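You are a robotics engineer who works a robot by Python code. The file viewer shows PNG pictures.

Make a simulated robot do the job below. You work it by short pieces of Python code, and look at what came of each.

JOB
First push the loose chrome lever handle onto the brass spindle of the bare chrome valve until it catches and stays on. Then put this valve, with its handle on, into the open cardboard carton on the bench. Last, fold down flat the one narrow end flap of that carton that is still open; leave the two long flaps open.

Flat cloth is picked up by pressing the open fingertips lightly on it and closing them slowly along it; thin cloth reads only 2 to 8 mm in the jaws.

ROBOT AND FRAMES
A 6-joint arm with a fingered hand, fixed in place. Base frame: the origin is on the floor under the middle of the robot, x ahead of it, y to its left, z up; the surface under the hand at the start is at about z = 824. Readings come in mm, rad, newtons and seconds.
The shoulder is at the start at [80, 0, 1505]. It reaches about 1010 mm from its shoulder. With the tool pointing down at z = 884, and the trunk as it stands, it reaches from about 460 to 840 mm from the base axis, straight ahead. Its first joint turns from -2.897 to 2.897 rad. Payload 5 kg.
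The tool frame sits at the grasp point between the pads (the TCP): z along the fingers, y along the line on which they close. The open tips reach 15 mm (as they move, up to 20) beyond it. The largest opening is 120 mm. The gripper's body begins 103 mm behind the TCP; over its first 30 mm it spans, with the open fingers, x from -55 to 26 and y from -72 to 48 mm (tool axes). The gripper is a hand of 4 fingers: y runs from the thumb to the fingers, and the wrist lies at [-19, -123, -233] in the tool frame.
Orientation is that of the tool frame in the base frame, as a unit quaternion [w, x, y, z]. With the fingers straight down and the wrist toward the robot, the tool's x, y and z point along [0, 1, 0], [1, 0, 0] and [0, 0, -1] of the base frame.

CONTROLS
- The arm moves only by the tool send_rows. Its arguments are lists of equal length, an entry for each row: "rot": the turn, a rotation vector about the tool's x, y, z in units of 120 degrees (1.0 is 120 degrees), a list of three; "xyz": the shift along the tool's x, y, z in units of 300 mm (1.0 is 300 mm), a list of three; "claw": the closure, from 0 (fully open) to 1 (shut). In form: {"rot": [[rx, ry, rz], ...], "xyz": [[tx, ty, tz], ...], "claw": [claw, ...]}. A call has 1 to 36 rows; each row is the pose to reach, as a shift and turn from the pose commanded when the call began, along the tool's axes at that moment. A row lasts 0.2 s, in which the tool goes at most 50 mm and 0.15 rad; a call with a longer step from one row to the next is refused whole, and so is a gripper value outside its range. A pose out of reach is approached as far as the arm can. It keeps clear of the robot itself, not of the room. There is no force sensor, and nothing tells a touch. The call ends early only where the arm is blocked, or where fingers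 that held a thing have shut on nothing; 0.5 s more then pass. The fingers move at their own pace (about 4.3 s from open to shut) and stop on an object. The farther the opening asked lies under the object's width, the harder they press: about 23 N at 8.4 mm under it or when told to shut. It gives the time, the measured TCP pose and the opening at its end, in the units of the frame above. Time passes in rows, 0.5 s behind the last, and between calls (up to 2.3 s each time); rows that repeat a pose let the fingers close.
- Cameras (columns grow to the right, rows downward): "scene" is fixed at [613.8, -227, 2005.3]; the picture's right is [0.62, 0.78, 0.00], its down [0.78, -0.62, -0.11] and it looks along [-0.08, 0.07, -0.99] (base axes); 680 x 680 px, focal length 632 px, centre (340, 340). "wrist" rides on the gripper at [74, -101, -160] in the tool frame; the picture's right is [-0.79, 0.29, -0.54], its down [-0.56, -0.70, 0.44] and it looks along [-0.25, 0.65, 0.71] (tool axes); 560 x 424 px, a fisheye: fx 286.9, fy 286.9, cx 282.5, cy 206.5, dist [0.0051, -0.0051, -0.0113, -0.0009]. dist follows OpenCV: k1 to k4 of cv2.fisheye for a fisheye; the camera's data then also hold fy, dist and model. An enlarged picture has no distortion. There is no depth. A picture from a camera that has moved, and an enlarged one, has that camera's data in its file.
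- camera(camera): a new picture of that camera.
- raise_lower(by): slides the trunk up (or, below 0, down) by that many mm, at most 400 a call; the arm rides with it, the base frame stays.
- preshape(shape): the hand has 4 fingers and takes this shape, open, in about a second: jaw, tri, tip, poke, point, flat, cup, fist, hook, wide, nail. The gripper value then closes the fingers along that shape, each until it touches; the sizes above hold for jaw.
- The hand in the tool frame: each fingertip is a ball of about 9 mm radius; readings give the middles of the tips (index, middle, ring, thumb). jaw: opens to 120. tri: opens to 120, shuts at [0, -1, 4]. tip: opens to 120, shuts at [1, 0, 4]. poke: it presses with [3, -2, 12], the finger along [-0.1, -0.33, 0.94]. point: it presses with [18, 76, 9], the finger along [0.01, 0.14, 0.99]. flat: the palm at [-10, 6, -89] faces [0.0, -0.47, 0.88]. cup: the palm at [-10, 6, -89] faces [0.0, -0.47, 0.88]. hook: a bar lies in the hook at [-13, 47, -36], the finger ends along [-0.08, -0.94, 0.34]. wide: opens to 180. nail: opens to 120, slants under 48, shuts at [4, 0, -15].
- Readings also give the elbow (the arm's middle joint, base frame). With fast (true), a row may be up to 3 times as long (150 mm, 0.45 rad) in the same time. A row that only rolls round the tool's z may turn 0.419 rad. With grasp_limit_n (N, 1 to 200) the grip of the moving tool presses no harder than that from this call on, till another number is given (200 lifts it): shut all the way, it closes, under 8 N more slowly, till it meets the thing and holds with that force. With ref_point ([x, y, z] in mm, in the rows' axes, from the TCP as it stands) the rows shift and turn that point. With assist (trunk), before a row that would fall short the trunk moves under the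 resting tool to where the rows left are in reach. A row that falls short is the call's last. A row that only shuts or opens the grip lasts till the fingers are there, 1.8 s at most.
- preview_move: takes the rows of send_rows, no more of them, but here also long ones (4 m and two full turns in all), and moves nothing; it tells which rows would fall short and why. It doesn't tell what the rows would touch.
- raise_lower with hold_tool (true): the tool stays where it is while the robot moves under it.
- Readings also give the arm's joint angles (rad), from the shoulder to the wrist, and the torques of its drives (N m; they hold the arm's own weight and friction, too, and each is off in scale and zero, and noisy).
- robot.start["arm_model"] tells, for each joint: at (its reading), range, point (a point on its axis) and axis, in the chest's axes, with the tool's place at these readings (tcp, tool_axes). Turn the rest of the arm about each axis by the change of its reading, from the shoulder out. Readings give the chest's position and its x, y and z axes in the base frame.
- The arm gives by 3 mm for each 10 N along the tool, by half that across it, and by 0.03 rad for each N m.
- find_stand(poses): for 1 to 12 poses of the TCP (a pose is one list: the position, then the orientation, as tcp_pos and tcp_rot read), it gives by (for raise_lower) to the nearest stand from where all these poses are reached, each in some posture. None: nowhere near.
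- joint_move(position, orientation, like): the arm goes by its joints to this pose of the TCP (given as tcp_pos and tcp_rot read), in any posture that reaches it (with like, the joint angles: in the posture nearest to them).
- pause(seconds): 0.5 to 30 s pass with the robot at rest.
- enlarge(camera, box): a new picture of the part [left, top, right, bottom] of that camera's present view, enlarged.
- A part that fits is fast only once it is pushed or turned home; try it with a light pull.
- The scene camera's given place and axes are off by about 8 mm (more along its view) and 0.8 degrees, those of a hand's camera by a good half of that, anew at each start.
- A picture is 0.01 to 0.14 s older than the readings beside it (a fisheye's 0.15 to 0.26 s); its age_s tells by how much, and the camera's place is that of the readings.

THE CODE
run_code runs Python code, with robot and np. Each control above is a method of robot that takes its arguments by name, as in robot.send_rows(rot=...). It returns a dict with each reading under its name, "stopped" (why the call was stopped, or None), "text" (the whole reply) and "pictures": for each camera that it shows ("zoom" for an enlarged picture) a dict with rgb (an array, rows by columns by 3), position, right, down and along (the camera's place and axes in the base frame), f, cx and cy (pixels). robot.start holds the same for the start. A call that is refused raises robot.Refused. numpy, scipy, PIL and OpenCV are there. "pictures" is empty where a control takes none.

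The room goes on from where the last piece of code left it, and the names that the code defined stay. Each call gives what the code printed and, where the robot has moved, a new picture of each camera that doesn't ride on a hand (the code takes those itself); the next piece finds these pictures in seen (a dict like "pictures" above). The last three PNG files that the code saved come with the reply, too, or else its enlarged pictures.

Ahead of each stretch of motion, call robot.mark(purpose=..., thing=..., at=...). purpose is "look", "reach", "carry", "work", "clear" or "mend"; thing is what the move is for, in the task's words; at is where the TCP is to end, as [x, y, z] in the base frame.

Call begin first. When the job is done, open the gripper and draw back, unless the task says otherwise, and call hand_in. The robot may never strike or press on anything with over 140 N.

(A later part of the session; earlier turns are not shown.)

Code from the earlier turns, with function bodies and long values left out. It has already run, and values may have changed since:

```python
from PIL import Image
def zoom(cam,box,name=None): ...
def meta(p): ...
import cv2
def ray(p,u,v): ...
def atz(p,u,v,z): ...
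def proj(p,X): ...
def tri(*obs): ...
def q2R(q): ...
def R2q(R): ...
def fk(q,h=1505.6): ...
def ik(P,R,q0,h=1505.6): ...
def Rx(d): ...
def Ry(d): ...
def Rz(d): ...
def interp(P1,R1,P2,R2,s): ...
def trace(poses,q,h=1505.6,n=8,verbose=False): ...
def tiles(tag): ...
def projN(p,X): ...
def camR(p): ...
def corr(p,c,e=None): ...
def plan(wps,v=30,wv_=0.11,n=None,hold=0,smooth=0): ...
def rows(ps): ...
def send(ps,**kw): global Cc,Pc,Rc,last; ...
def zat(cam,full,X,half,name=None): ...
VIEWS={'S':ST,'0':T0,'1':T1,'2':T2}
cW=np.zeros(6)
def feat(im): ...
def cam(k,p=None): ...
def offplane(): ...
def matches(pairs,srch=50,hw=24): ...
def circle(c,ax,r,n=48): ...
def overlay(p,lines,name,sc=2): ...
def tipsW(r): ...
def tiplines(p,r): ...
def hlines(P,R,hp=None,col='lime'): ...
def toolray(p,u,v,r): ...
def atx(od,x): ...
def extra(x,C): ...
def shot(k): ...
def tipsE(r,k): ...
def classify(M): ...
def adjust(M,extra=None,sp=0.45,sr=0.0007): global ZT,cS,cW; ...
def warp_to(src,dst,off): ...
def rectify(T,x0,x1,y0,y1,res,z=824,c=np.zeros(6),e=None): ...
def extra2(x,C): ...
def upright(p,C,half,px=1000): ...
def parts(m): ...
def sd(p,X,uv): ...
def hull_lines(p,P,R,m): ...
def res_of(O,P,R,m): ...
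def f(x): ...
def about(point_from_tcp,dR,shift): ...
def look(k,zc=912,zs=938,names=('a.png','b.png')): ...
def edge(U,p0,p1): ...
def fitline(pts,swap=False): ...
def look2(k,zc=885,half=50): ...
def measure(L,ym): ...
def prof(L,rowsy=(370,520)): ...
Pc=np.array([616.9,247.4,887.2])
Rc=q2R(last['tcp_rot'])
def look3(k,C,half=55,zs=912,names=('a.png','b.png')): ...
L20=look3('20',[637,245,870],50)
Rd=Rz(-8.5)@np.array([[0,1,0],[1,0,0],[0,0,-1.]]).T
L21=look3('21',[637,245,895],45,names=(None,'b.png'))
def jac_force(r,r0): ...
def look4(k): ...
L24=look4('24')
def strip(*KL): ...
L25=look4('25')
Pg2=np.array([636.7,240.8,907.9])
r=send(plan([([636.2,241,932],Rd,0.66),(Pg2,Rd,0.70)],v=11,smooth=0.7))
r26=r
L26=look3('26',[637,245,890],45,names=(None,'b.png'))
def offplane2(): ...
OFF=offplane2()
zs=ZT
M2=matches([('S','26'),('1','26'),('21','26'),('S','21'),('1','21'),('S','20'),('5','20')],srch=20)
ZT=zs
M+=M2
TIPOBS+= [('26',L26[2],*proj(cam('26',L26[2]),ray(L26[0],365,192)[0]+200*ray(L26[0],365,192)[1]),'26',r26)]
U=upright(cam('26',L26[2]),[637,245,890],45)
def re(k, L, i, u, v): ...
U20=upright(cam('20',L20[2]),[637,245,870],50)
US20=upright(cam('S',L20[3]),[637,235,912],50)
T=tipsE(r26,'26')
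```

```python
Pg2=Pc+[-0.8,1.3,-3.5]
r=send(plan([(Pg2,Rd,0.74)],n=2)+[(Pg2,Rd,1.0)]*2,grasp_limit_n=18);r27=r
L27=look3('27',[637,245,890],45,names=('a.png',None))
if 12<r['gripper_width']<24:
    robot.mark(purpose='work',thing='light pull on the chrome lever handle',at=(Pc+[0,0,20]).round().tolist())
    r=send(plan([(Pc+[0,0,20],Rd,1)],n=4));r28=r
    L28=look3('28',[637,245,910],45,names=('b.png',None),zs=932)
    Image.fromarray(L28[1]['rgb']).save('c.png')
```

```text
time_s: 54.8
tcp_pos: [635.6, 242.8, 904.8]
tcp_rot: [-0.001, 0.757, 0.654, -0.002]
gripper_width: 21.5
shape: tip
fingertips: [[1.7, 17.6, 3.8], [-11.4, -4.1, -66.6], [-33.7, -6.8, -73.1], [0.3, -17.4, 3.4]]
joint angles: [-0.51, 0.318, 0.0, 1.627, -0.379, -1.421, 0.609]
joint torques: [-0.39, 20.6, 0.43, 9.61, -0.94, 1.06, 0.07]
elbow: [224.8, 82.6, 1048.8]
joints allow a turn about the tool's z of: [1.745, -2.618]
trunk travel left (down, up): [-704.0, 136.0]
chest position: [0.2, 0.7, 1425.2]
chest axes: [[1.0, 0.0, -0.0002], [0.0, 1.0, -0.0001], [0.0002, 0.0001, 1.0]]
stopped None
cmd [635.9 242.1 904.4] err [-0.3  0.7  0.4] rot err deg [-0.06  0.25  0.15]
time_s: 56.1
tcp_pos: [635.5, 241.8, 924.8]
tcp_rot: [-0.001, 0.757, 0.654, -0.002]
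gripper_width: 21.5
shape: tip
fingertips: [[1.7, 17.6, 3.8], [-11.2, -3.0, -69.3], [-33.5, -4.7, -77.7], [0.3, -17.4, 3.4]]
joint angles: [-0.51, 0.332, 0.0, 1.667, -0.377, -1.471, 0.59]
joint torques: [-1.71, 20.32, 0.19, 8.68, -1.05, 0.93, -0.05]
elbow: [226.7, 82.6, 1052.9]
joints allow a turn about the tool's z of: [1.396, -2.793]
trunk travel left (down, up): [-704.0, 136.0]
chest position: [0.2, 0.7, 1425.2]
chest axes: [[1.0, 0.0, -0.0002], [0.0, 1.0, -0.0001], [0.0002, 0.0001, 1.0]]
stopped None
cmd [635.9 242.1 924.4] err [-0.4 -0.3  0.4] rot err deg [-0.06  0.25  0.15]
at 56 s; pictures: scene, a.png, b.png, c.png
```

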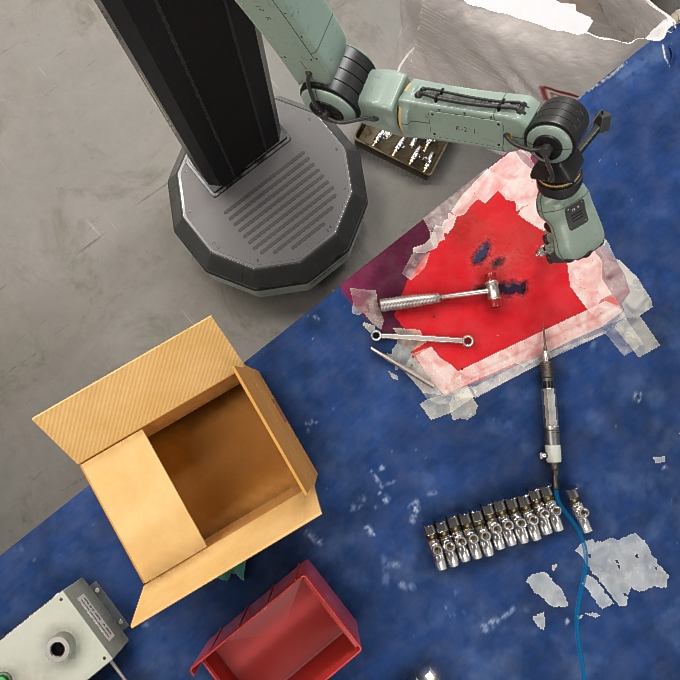

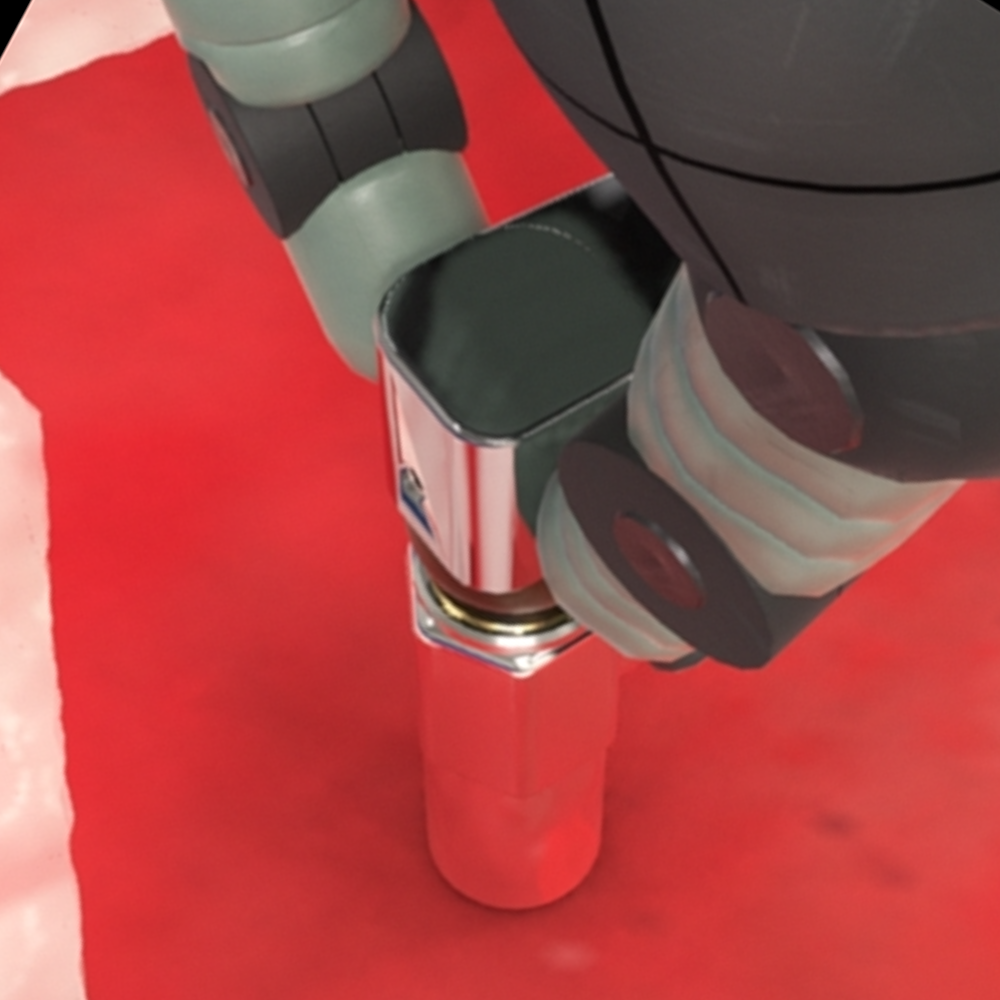

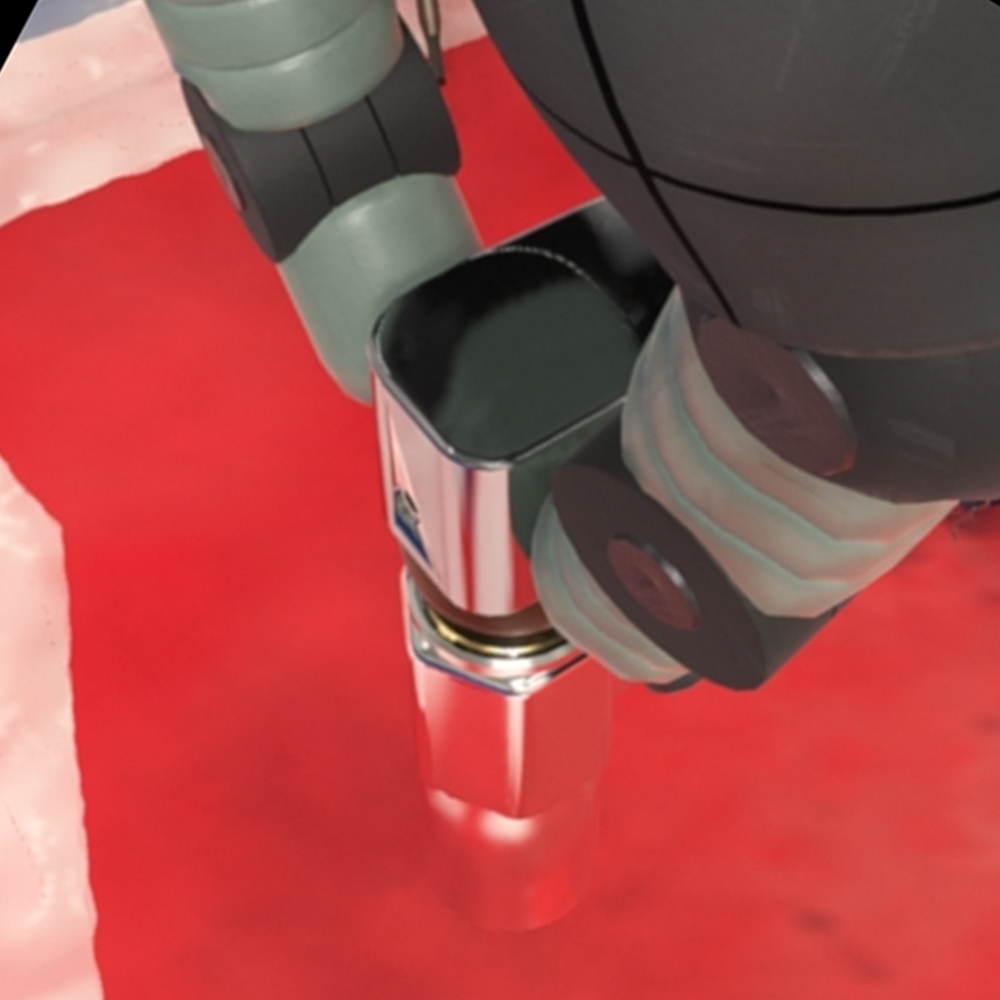

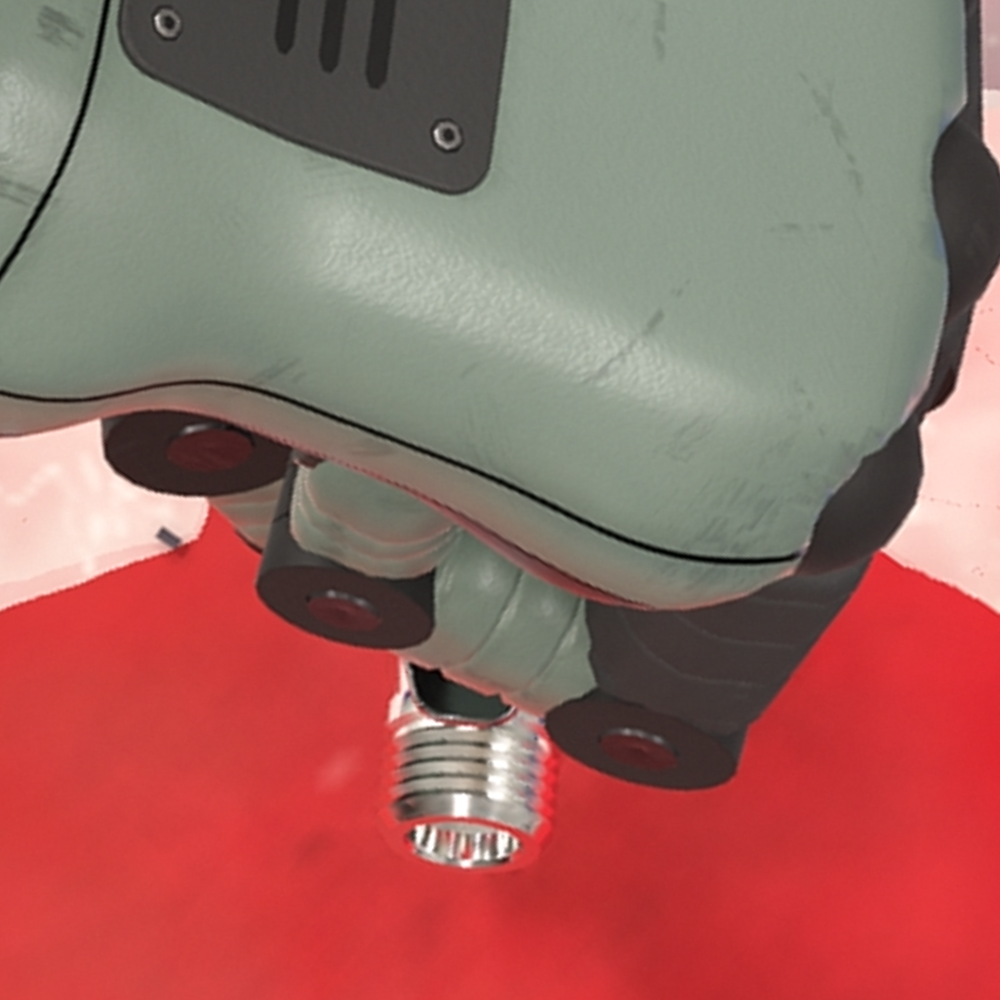

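```python
sc=zoom('scene',[20,300,350,630]);Image.fromarray(sc['rgb']).resize((1360,1360),Image.LANCZOS).save('a.png')
def mosaic(k,C,half,px=1000):
    out=None
    for t in sorted(VIEWS[k],key=lambda t:t['f']):
        q=upright(cam(k,t),C,half,px);m=dict(t);m['rgb']=np.full(t['rgb'].shape,255,np.uint8);mk=upright(cam(k,m),C,half,px)['rgb'][...,0]>250
        if out is None: out=q
        out['rgb'][mk]=q['rgb'][mk]
    return out
C0=mosaic('0',[580,-380,930],260);Image.fromarray(C0['rgb']).save('b.png')
C1=mosaic('21',[580,-380,930],260);Image.fromarray(C1['rgb']).save('c.png')
```

```text
at 56 s; pictures: a.png, b.png, c.png
```

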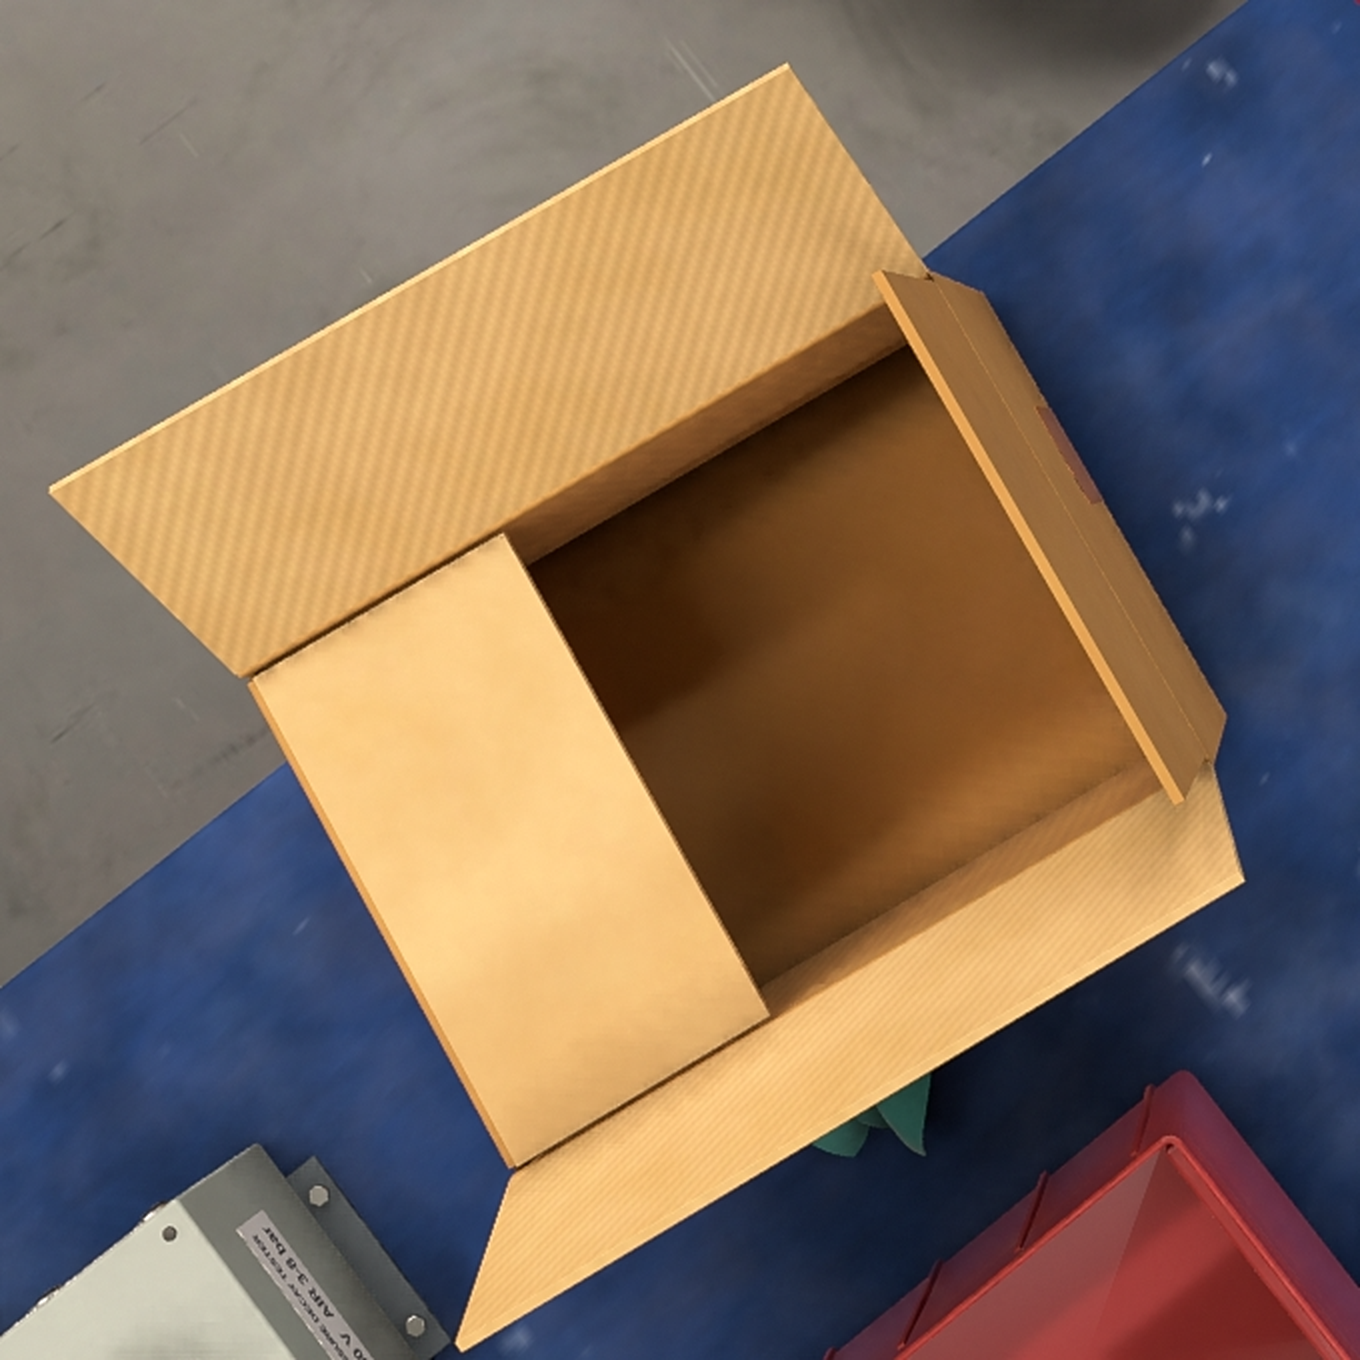

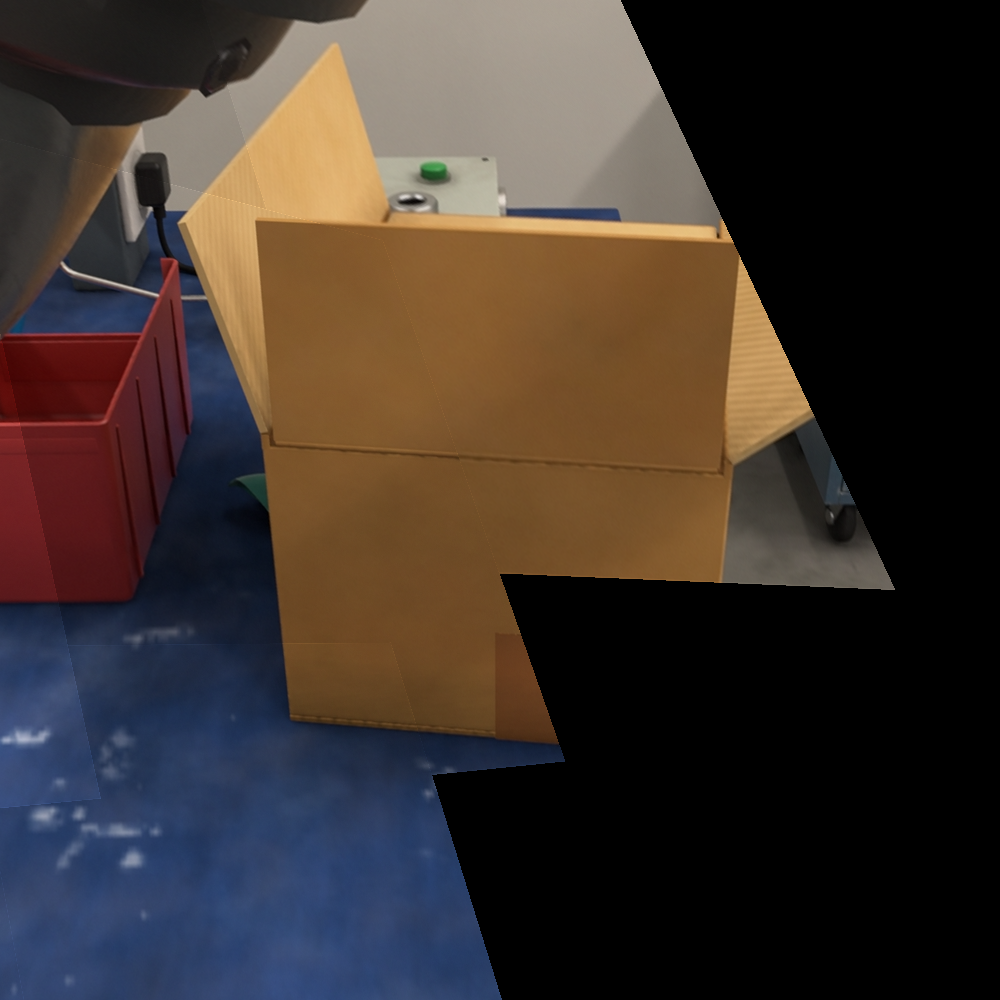

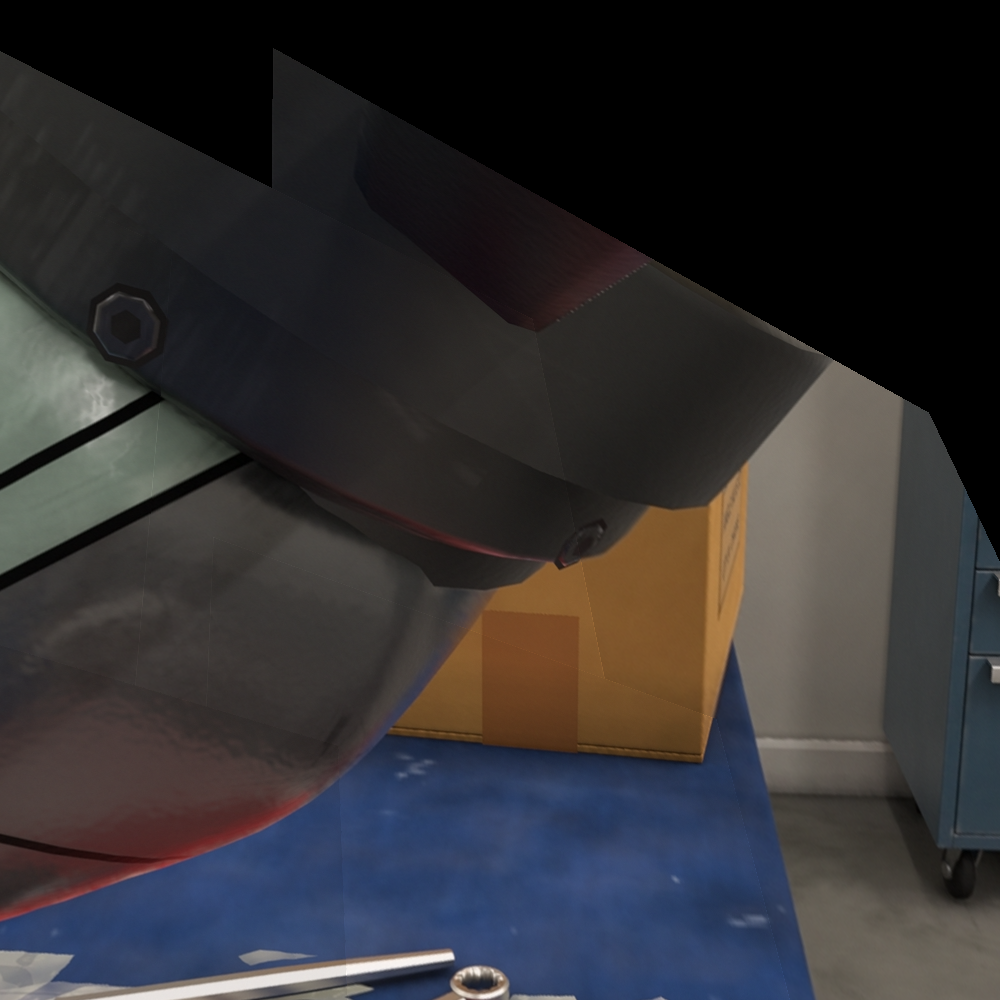

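```python
SC=cam('S',sc)
K={}
for nm,a,b in [('flap top +x',(1184,799),(257,222)),('flap top -x',(884,271),(738,243)),('rim +x',(1211,762),(264,440)),('rim -x',(935,275),(730,470)),('base +x',(1227,715),(290,720)),
               ('long+x near',(1245,881),(179,222)),('long+x far',(460,1352),(334,44)),('far rim +x',(512,1170),(388,213)),('far rim -x',(247,682),(718,227))]:
    K[nm],res=tri((SC,a[0]/2,a[1]/2),(C0,*b));print(nm,K[nm],res)
print('base -x',tri((SC,983/2,293/2),(C1,701,762)))
zr=K['rim +x'][2]
for nm,a in [('folded tip -x',(503,533)),('folded tip +x',(769,1017))]: print(nm,atz(SC,a[0]/2,a[1]/2,zr))
for z in (1020,1040,1060): print(z,atz(SC,787/2,64/2,z),atz(SC,50/2,489/2,z), np.linalg.norm(atz(SC,787/2,64/2,z)-K['rim -x']))
```

```text
flap top +x [ 685.9 -338.9 1098.7] [0.3, 0.3]
flap top -x [ 482.8 -308.3 1099.7] [0.0, 0.0]
rim +x [ 690.9 -335.4  992.8] [0.6, 0.6]
rim -x [ 479.  -303.3  992.8] [1.4, 1.4]
base +x [ 692.3 -335.4  821.1] [0.6, 0.6]
long+x near [ 719.7 -339.8 1098.7] [0.5, 0.5]
long+x far [ 676.1 -635.8 1098.1] [0.5, 0.5]
far rim +x [ 645.5 -629.8  992.4] [1.4, 1.4]
far rim -x [ 438.6 -600.2  992.7] [0.6, 0.6]
base -x (array([ 476.9, -304.5,  820.4]), [0.2, 0.2])
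folded tip -x [ 455.086 -491.527  992.8  ]
folded tip +x [ 660.044 -522.014  992.8  ]
1020 [ 386.593 -296.009 1020.   ] [ 341.813 -604.954 1020.   ] 96.60233023281482
1040 [ 391.292 -294.629 1040.   ] [ 347.432 -597.222 1040.   ] 99.97891166095306
1060 [ 395.99  -293.249 1060.   ] [ 353.051 -589.49  1060.   ] 107.27307331115684
at 56 s; pictures: none, as the robot has not moved
```

```python
O=np.array([585.0,-319.5,0]);yaw=-8.4
eu=Rz(yaw)@[1,0,0];ev=Rz(yaw)@[0,-1,0];ez=np.array([0,0,1.])
def cb(u,v,z): return O+u*eu+v*ev+z*ez
def quad(a,b,d,n=28):
    s,t=np.meshgrid(np.linspace(0,1,n),np.linspace(0,1,n));return a+s.reshape(-1,1)*(b-a)+t.reshape(-1,1)*(d-a)
CART=dict(near=quad(cb(-104,3,820),cb(104,3,820),cb(-104,3,1099)),
          px=np.r_[quad(cb(106,0,820),cb(106,300,820),cb(106,0,993)),quad(cb(106,0,993),cb(106,300,993),cb(135,0,1099))],
          mx=np.r_[quad(cb(-106,0,820),cb(-106,300,820),cb(-106,0,993)),quad(cb(-106,0,993),cb(-106,300,993),cb(-191,0,1064))],
          far=quad(cb(-104,191,994),cb(104,191,994),cb(-104,300,994)))
def seg(X,a,b):
    t=np.clip((X-a)@(b-a)/((b-a)@(b-a)),0,1);return np.linalg.norm(X-a-t[:,None]*(b-a),axis=1).min()
HAND=dict(index=([3,35,-40],[0,29,5],11),knuck=([10,32,-80],[-42,28,-85],20),curl=([-15,25,-32],[-40,25,-38],13),curl2=([-40,-8,-55],[-40,25,-38],13),
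          thumb=([0,-30,3],[8,-50,-50],15),thenar=([8,-50,-50],[5,-30,-110],24),palm=([-18,0,-100],[-19,-45,-135],44),ring=([-19,-55,-145],[-19,-123,-233],52),camera=([74,-101,-160],[78,-112,-172],25),
          valve=([0,0,0],[0,0,70],12),outlet=([0,0,40],[-25,0,40],10),lever=([0,0,-5],[-32,0,-5],6))
def clear(P,R,q,h,skip=(),parts_=None):
    pts=fk(q,h)[2];caps={k:(P+R@np.array(a,float),P+R@np.array(b,float),r) for k,(a,b,r) in HAND.items() if k not in skip}
    caps['fore']=(pts[3],pts[5],60);caps['upper']=(pts[1],pts[3],70)
    return min((round(seg(X,a,b)-r),k,c) for k,(a,b,r) in caps.items() for c,X in CART.items() if parts_ is None or c in parts_)
RD0=np.array([[0,1,0],[1,0,0],[0,0,-1.]]).T
for h in (1425,1525,1555):
  for dy in (0,15,25):
    Rp=Rz(yaw+dy)@RD0;P=cb(10,100,906);q,e=ik(P,Rp,[.7,.6,0,1.2,.5,-1.3,-.6],h)
    print(h,dy,q.round(2),round(e,3),clear(P,Rp,q,h),fk(q,h)[2][3].round())
```

```text
1425 0 [ 0.84  0.49  0.    1.35  0.41 -1.34 -0.69] 0.0 (-6, 'camera', 'near') [ 231. -169. 1085.]
1425 15 [ 0.87  0.57  0.    1.22  0.53 -1.42 -0.97] 0.0 (2, 'fore', 'mx') [ 242. -193. 1103.]
1425 25 [ 0.88  0.63  0.    1.11  0.59 -1.48 -1.15] 0.0 (7, 'fore', 'mx') [ 252. -210. 1119.]
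1525 0 [ 0.84  0.49  0.    1.06  0.45 -1.07 -0.82] 0.0 (-6, 'camera', 'near') [ 230. -168. 1184.]
1525 15 [ 0.87  0.58  0.    0.9   0.58 -1.16 -1.14] 0.0 (27, 'camera', 'near') [ 245. -197. 1207.]
1525 25 [ 0.88  0.67  0.    0.75  0.63 -1.21 -1.34] 0.0 (24, 'ring', 'far') [ 259. -219. 1229.]
1555 0 [ 0.84  0.51  0.    0.94  0.48 -0.98 -0.87] 0.0 (-6, 'camera', 'near') [ 234. -173. 1218.]
1555 15 [ 0.87  0.62  0.    0.75  0.61 -1.06 -1.21] 0.0 (27, 'camera', 'near') [ 251. -204. 1245.]
1555 25 [ 0.88  0.73  0.    0.55  0.67 -1.1  -1.44] 0.0 (24, 'ring', 'far') [ 269. -231. 1276.]
at 56 s; pictures: none, as the robot has not moved
```

```python
Rp=Rz(yaw+20)@RD0
robot.mark(purpose='carry',thing='chrome valve with its handle, into the cardboard carton',at=cb(10,102,906).round().tolist())
r=robot.raise_lower(by=110);last=r;print(r['text'])
Pc=Pc+[0,0,110];H=r['chest position'][2]
ps=plan([([630,-60,1205],Rz(2)@RD0,1),(cb(10,-40,1222),Rp,1),(cb(10,102,1218),Rp,1),(cb(10,102,925),Rp,1)],v=40,smooth=1.3)
def check(ps,skip=(),parts_=None):
    q=last['joint angles'];out=[]
    for P,R,c in ps:
        q,e=ik(P,R,q,H);cl=clear(P,R,q,H,skip,parts_);out.append(cl[0]);print(P.round(),q.round(2),round(e,3),cl)
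    return min(out)
mn=check(ps);pv=robot.preview_move(**rows(ps));print(pv['text'])
if mn>15 and 'every row is in reach' in pv['text'] and r['gripper_width']>12:
    r=send(ps);r29=r
    W29=shot('29');Image.fromarray(W29['rgb']).resize((1120,848),Image.LANCZOS).save('c.png')
    L29=look3('29',cb(10,102,890),60,names=('a.png',None))
```

```text
time_s: 58.0
tcp_pos: [636.5, 242.2, 1033.6]
tcp_rot: [-0.001, 0.757, 0.654, -0.002]
gripper_width: 20.3
shape: tip
fingertips: [[1.7, 17.6, 3.8], [-11.2, -3.0, -69.3], [-33.5, -4.7, -77.7], [1.0, -16.9, 3.2]]
joint angles: [-0.51, 0.333, 0.0, 1.667, -0.377, -1.471, 0.59]
joint torques: [-1.28, 20.33, 0.31, 8.93, -0.96, 0.97, 0.0]
elbow: [229.7, 84.1, 1162.8]
trunk travel left (down, up): [-814.0, 26.0]
chest position: [-0.3, 0.7, 1534.3]
chest axes: [[1.0, 0.0, -0.0003], [0.0, 1.0, -0.0002], [0.0003, 0.0002, 1.0]]
[ 636.  236. 1038.] [-0.5   0.33  0.    1.68 -0.37 -1.47  0.58] 0.0 (350, 'upper', 'mx')
[ 635.  219. 1048.] [-0.46  0.31  0.    1.73 -0.35 -1.5   0.53] 0.0 (343, 'upper', 'mx')
[ 635.  190. 1064.] [-0.4   0.3   0.    1.81 -0.3  -1.53  0.44] 0.0 (334, 'upper', 'mx')
[ 634.  155. 1084.] [-0.33  0.29  0.    1.89 -0.25 -1.57  0.35] 0.0 (322, 'upper', 'mx')
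[ 634.  119. 1104.] [-0.25  0.29  0.    1.95 -0.19 -1.62  0.25] 0.0 (311, 'upper', 'mx')
[ 633.   84. 1123.] [-0.17  0.3   0.    2.01 -0.13 -1.67  0.16] 0.0 (298, 'upper', 'mx')
[ 632.   49. 1143.] [-0.08  0.32  0.    2.05 -0.07 -1.72  0.08] 0.0 (284, 'upper', 'mx')
[ 631.   14. 1163.] [ 0.01  0.35  0.    2.07 -0.   -1.78  0.  ] 0.0 (268, 'upper', 'mx')
[ 631.  -21. 1182.] [ 0.1   0.39  0.    2.09  0.07 -1.83 -0.07] 0.0 (250, 'upper', 'mx')
[ 629.  -57. 1197.] [ 0.19  0.42  0.    2.09  0.14 -1.87 -0.14] 0.0 (232, 'upper', 'mx')
[ 625.  -95. 1207.] [ 0.28  0.45  0.    2.07  0.21 -1.9  -0.21] 0.0 (207, 'outlet', 'near')
[ 620. -135. 1211.] [ 0.37  0.48  0.    2.04  0.29 -1.91 -0.28] 0.0 (171, 'outlet', 'near')
[ 615. -174. 1214.] [ 0.47  0.51  0.    2.    0.36 -1.92 -0.36] 0.0 (137, 'outlet', 'near')
[ 610. -214. 1217.] [ 0.55  0.54  0.    1.94  0.43 -1.93 -0.44] 0.0 (107, 'outlet', 'near')
[ 604. -254. 1219.] [ 0.63  0.58  0.    1.87  0.48 -1.93 -0.51] 0.0 (75, 'valve', 'near')
[ 599. -294. 1221.] [ 0.7   0.62  0.    1.79  0.52 -1.92 -0.59] 0.0 (48, 'valve', 'near')
[ 593. -334. 1221.] [ 0.76  0.67  0.    1.7   0.55 -1.91 -0.65] 0.0 (40, 'valve', 'near')
[ 587. -373. 1219.] [ 0.82  0.71  0.    1.6   0.57 -1.88 -0.72] 0.0 (59, 'valve', 'near')
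[ 583. -403. 1208.] [ 0.86  0.73  0.    1.51  0.58 -1.85 -0.78] 0.0 (77, 'valve', 'near')
[ 580. -419. 1184.] [ 0.88  0.73  0.    1.45  0.58 -1.79 -0.84] 0.0 (85, 'valve', 'near')
[ 580. -422. 1146.] [ 0.88  0.69  0.    1.4   0.57 -1.72 -0.89] 0.0 (87, 'valve', 'near')
[ 580. -422. 1106.] [ 0.88  0.65  0.    1.34  0.56 -1.64 -0.94] 0.0 (78, 'index', 'near')
[ 580. -422. 1066.] [ 0.88  0.62  0.    1.27  0.56 -1.56 -0.99] 0.0 (63, 'outlet', 'far')
[ 580. -422. 1026.] [ 0.88  0.6   0.    1.19  0.56 -1.47 -1.05] 0.0 (56, 'outlet', 'far')
[ 580. -422.  985.] [ 0.88  0.6   0.    1.08  0.57 -1.38 -1.11] 0.0 (52, 'curl', 'px')
[ 580. -422.  952.] [ 0.88  0.6   0.    0.97  0.59 -1.29 -1.17] 0.0 (37, 'curl2', 'far')
[ 580. -422.  932.] [ 0.88  0.61  0.    0.89  0.6  -1.23 -1.21] 0.0 (36, 'curl2', 'far')
[ 580. -422.  925.] [ 0.88  0.62  0.    0.87  0.6  -1.21 -1.22] 0.0 (34, 'palm', 'far')
every row is in reach
fingertips at the last pose, as now bent (base frame): [[597.0, -416.0, 923.0], [580.0, -433.0, 996.0], [583.0, -455.0, 1005.0], [564.0, -424.0, 924.0]]
time_s: 64.1
tcp_pos: [578.2, -422.0, 928.0]
tcp_rot: [-0.001, 0.634, 0.773, -0.001]
gripper_width: 19.9
shape: tip
fingertips: [[1.7, 17.6, 3.8], [-11.2, -3.0, -69.3], [-33.5, -4.7, -77.7], [1.0, -16.9, 3.2]]
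joint angles: [0.881, 0.613, 0.0, 0.89, 0.595, -1.225, -1.206]
joint torques: [-0.46, 25.67, 0.54, 8.61, 1.35, 0.2, 0.06]
elbow: [245.3, -204.8, 1224.3]
joints allow a turn about the tool's z of: [2.443, -0.349]
trunk travel left (down, up): [-814.0, 26.0]
chest position: [0.5, -0.5, 1535.1]
chest axes: [[1.0, 0.0, -0.0002], [0.0, 1.0, 0.0003], [0.0002, -0.0003, 1.0]]
stopped None
cmd [ 580.  -421.9  925. ] err [-1.8 -0.1  3. ] rot err deg [-0.02  0.16 -0.32]
at 64 s; pictures: scene, c.png, a.png
```

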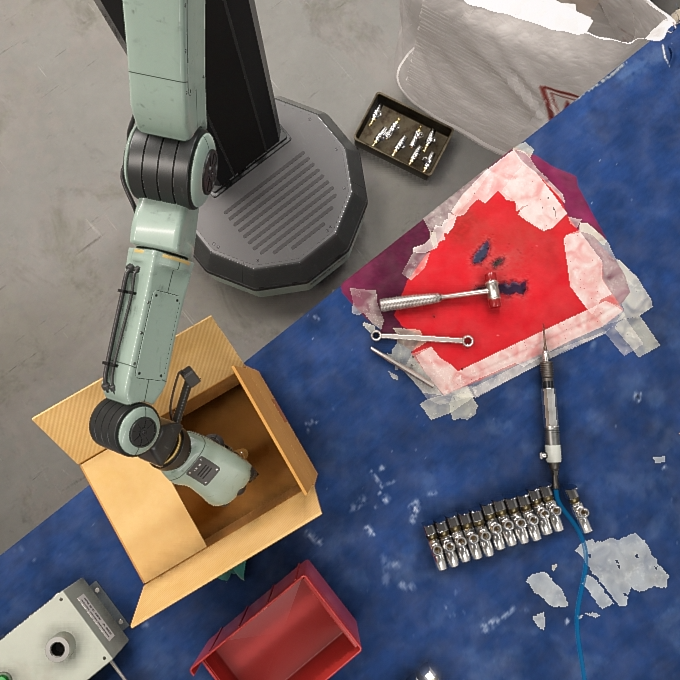

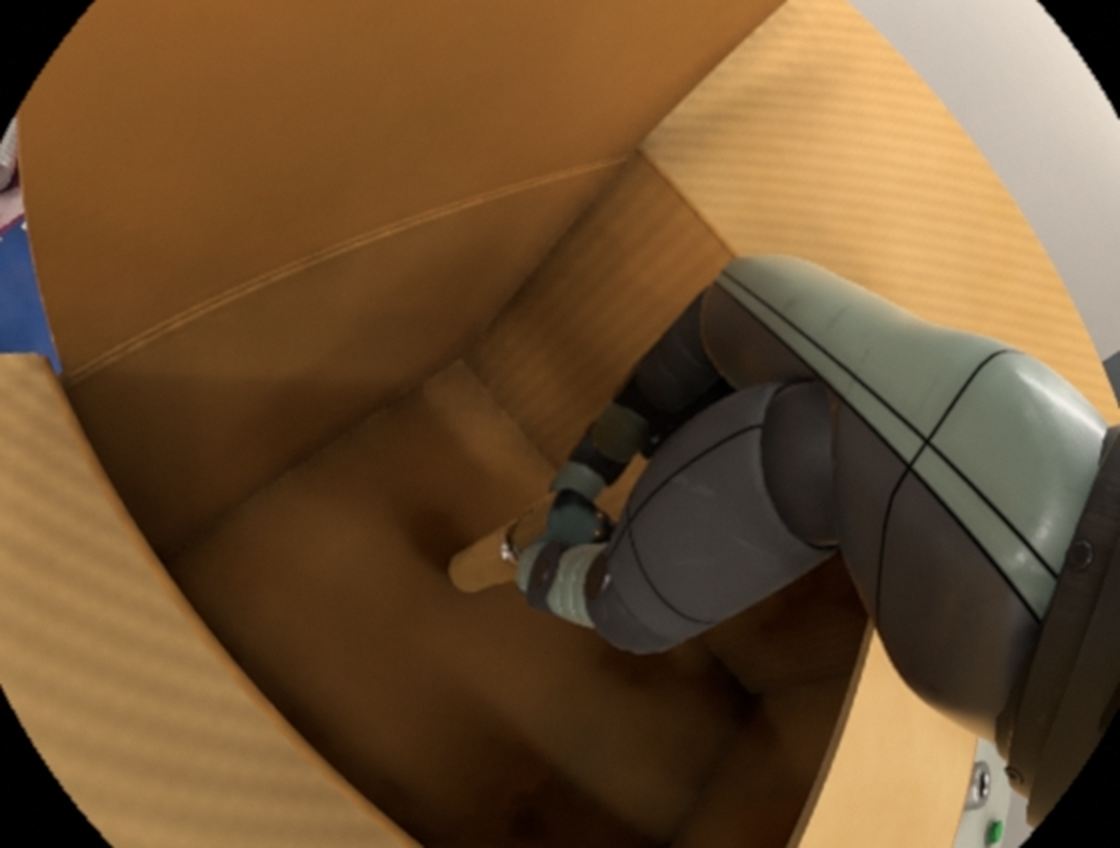

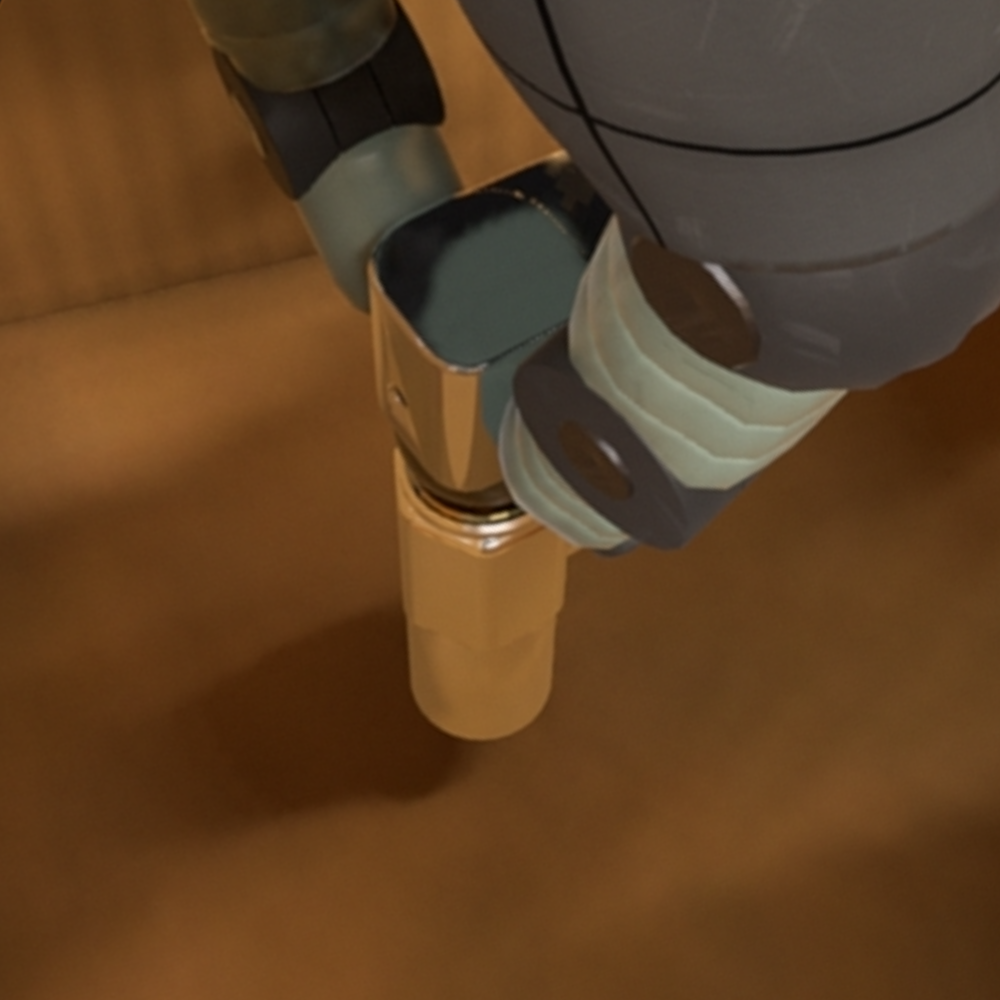

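```python
p=corr(W29,cW);o,d=ray(p,231,179);c=cb(104,4,0);t=((c-o)[:2]@d[:2])/(d[:2]@d[:2]);print('floor corner',o+t*d,c)
zfl=float(np.clip((o+t*d)[2],823.5,829))
r=send(plan([([Pc[0],Pc[1],zfl+79.0],Rc,1)],n=6,hold=1));r30=r
print(jac_force(r,r29))
L30=look3('30',cb(10,102,870),60,names=('a.png',None))
```

```text
floor corner [ 687.817 -342.786  827.019] [ 687.3  -338.65    0.  ]
time_s: 65.5
tcp_pos: [581.0, -421.7, 908.3]
tcp_rot: [0.0, 0.631, 0.776, -0.002]
gripper_width: 18.6
shape: tip
fingertips: [[0.7, 18.0, 3.5], [-11.2, -3.0, -69.3], [-33.5, -4.7, -77.7], [1.0, -16.9, 3.2]]
joint angles: [0.88, 0.639, 0.0, 0.782, 0.616, -1.164, -1.262]
joint torques: [-1.75, 26.81, 0.94, 8.5, 1.21, 0.01, 0.07]
elbow: [251.2, -210.1, 1231.1]
joints allow a turn about the tool's z of: [2.269, -0.175]
trunk travel left (down, up): [-814.0, 26.0]
chest position: [0.4, -0.4, 1535.1]
chest axes: [[1.0, 0.0, -0.0001], [0.0, 1.0, 0.0002], [0.0001, -0.0002, 1.0]]
stopped None
cmd [ 580.  -421.9  906. ] err [1.  0.2 2.3] rot err deg [-0.18  0.14  0.17]
[0.1 0.5 0.8]
at 66 s; pictures: scene, a.png
```

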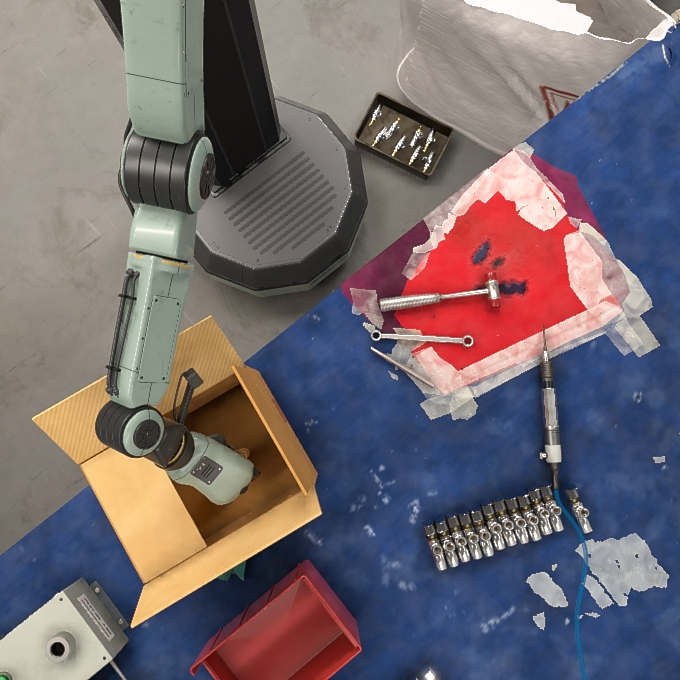

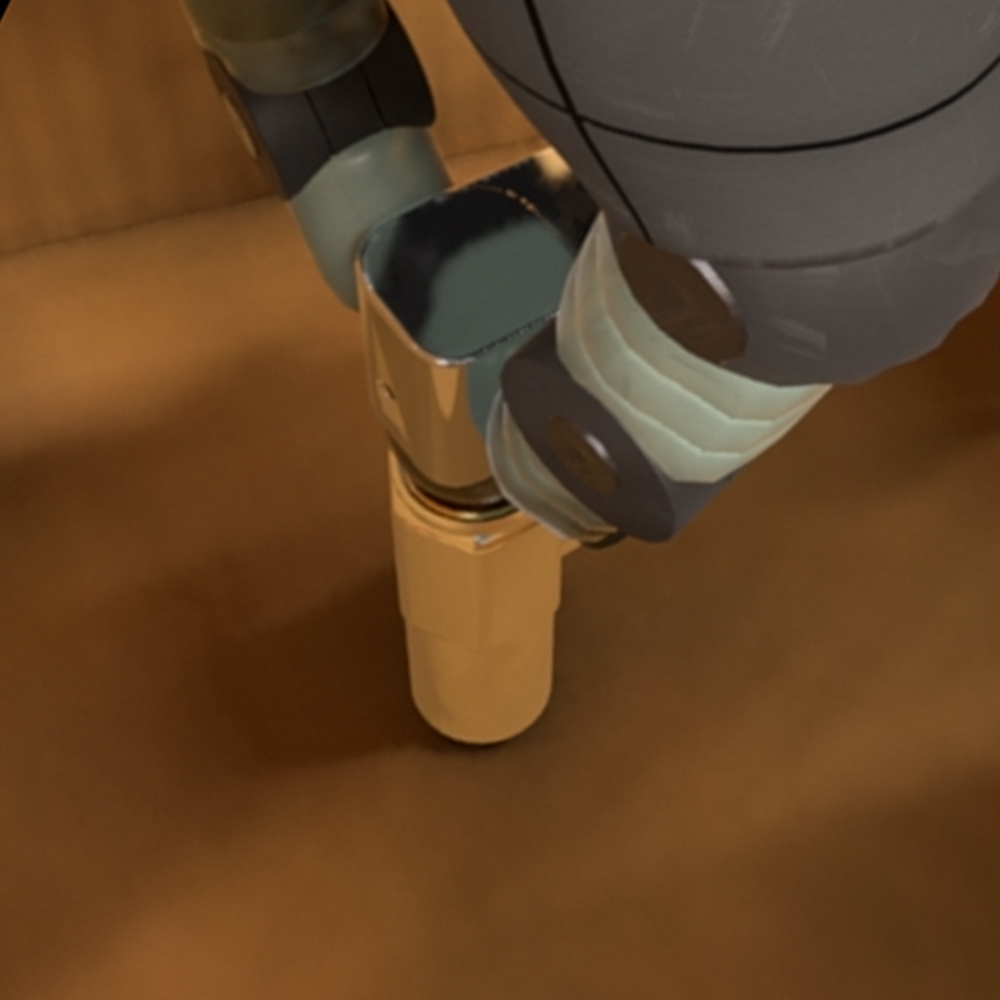

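```python
r=send(plan([(Pc+[-0.8,-0.4,-2.0],Rc,1)],n=2));r31=r
print(jac_force(r,r29))
L31=look3('31',cb(10,102,870),60,names=('a.png',None))
```

```text
time_s: 66.2
tcp_pos: [580.2, -423.4, 905.0]
tcp_rot: [0.0, 0.631, 0.776, -0.002]
gripper_width: 18.6
shape: tip
fingertips: [[0.7, 18.0, 3.5], [-11.2, -3.0, -69.3], [-33.5, -4.7, -77.7], [1.0, -16.9, 3.2]]
joint angles: [0.881, 0.644, 0.0, 0.766, 0.618, -1.155, -1.271]
joint torques: [-0.9, 26.15, 0.55, 8.24, 1.28, -0.02, 0.03]
elbow: [252.0, -211.4, 1232.5]
joints allow a turn about the tool's z of: [2.269, -0.175]
trunk travel left (down, up): [-814.0, 26.0]
chest position: [0.5, -0.5, 1535.1]
chest axes: [[1.0, 0.0, -0.0002], [0.0, 1.0, 0.0003], [0.0002, -0.0003, 1.0]]
stopped None
cmd [ 579.2 -422.3  904. ] err [ 1.  -1.1  1. ] rot err deg [-0.18  0.14  0.17]
[-0.5  0.5  0.7]
at 66 s; pictures: scene, a.png
```

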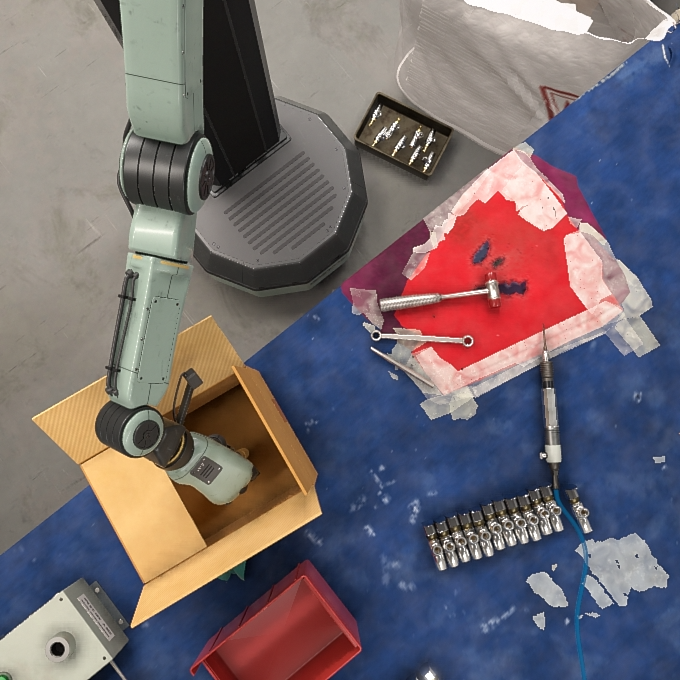

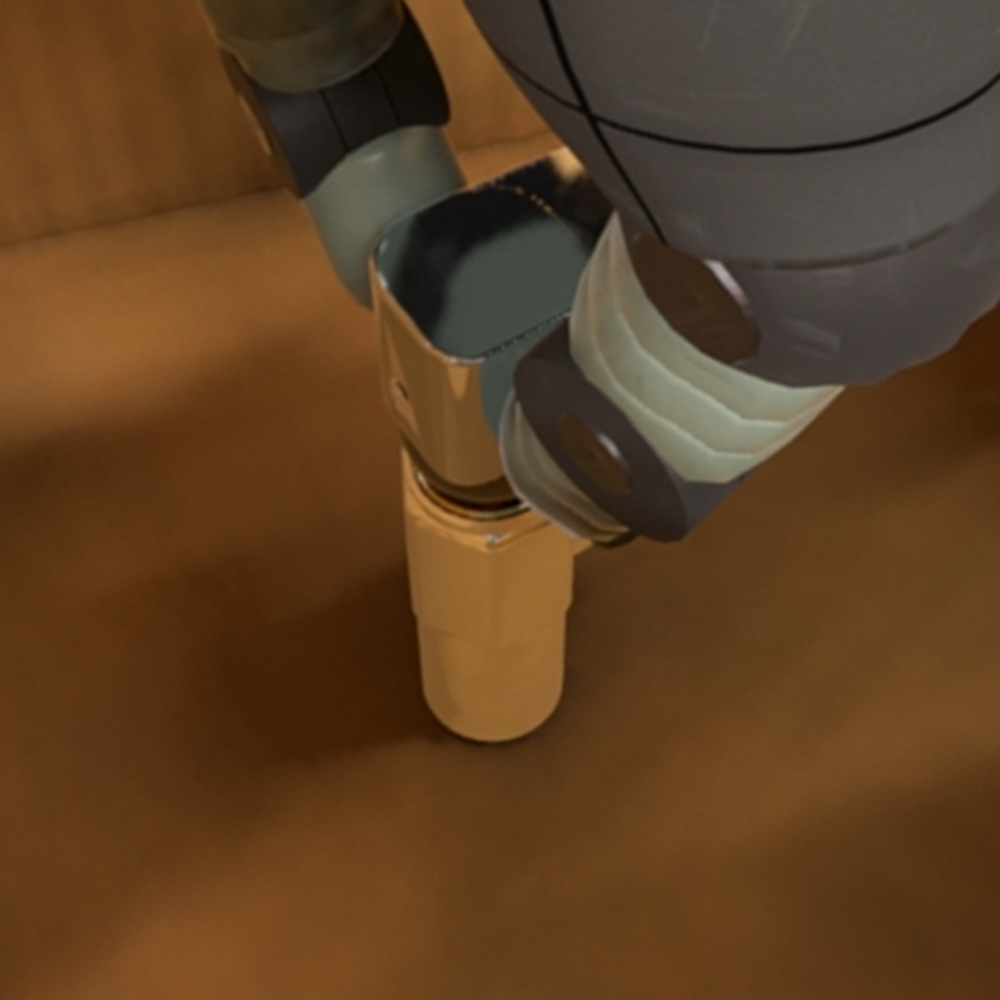

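```python
r=send(plan([(Pc+[-0.3,-0.2,-2.2],Rc,1)],n=2));r32=r
F=jac_force(r,r31);print(F)
L32=look3('32',cb(10,102,870),60,names=('a.png',None))
if F[2]<-1.0:
    robot.mark(purpose='clear',thing='chrome valve in the carton',at=cb(10,102,945).round().tolist())
    P=Pc.copy()
    r=send([(P,Rc,0.80),(P,Rc,0.66)]+[(P+[0,0,dz],Rc,0.66) for dz in (4,14,28,38,42)]);r33=r
    L33=look3('33',cb(10,102,870),60,names=('b.png',None))
```

```text
time_s: 66.9
tcp_pos: [579.5, -423.4, 905.1]
tcp_rot: [0.0, 0.631, 0.776, -0.002]
gripper_width: 18.6
shape: tip
fingertips: [[2.3, 17.1, 3.8], [-11.2, -3.0, -69.3], [-33.5, -4.7, -77.7], [1.0, -16.9, 3.2]]
joint angles: [0.881, 0.646, 0.0, 0.757, 0.62, -1.15, -1.274]
joint torques: [-1.86, 24.91, -0.04, 7.68, 1.04, -0.01, 0.03]
elbow: [255.0, -213.8, 1229.3]
joints allow a turn about the tool's z of: [2.269, -0.175]
trunk travel left (down, up): [-814.0, 26.0]
chest position: [0.4, -0.5, 1535.2]
chest axes: [[1.0, 0.0, -0.0001], [0.0, 1.0, 0.0003], [0.0001, -0.0003, 1.0]]
stopped None
cmd [ 578.9 -422.5  901.8] err [ 0.6 -0.9  3.3] rot err deg [-0.18  0.14  0.17]
[ 1.2  0.2 -2.6]
time_s: 69.4
tcp_pos: [579.1, -424.0, 945.3]
tcp_rot: [0.001, 0.631, 0.776, -0.002]
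gripper_width: 42.0
shape: tip
fingertips: [[0.3, 29.9, 4.7], [-10.6, -5.0, -55.5], [-33.6, -9.3, -66.2], [0.2, -30.6, 2.9]]
joint angles: [0.883, 0.609, 0.0, 0.946, 0.588, -1.274, -1.183]
joint torques: [-0.81, 25.11, 0.38, 8.58, 0.99, 0.15, 0.05]
elbow: [247.8, -207.1, 1222.3]
joints allow a turn about the tool's z of: [2.443, -0.349]
trunk travel left (down, up): [-814.0, 26.0]
chest position: [0.2, -0.3, 1535.1]
chest axes: [[1.0, 0.0, 0.0], [0.0, 1.0, 0.0001], [0.0, -0.0001, 1.0]]
stopped None
cmd [ 578.9 -422.5  943.8] err [ 0.2 -1.5  1.5] rot err deg [-0.25  0.06  0.17]
at 69 s; pictures: scene, a.png, b.png
```

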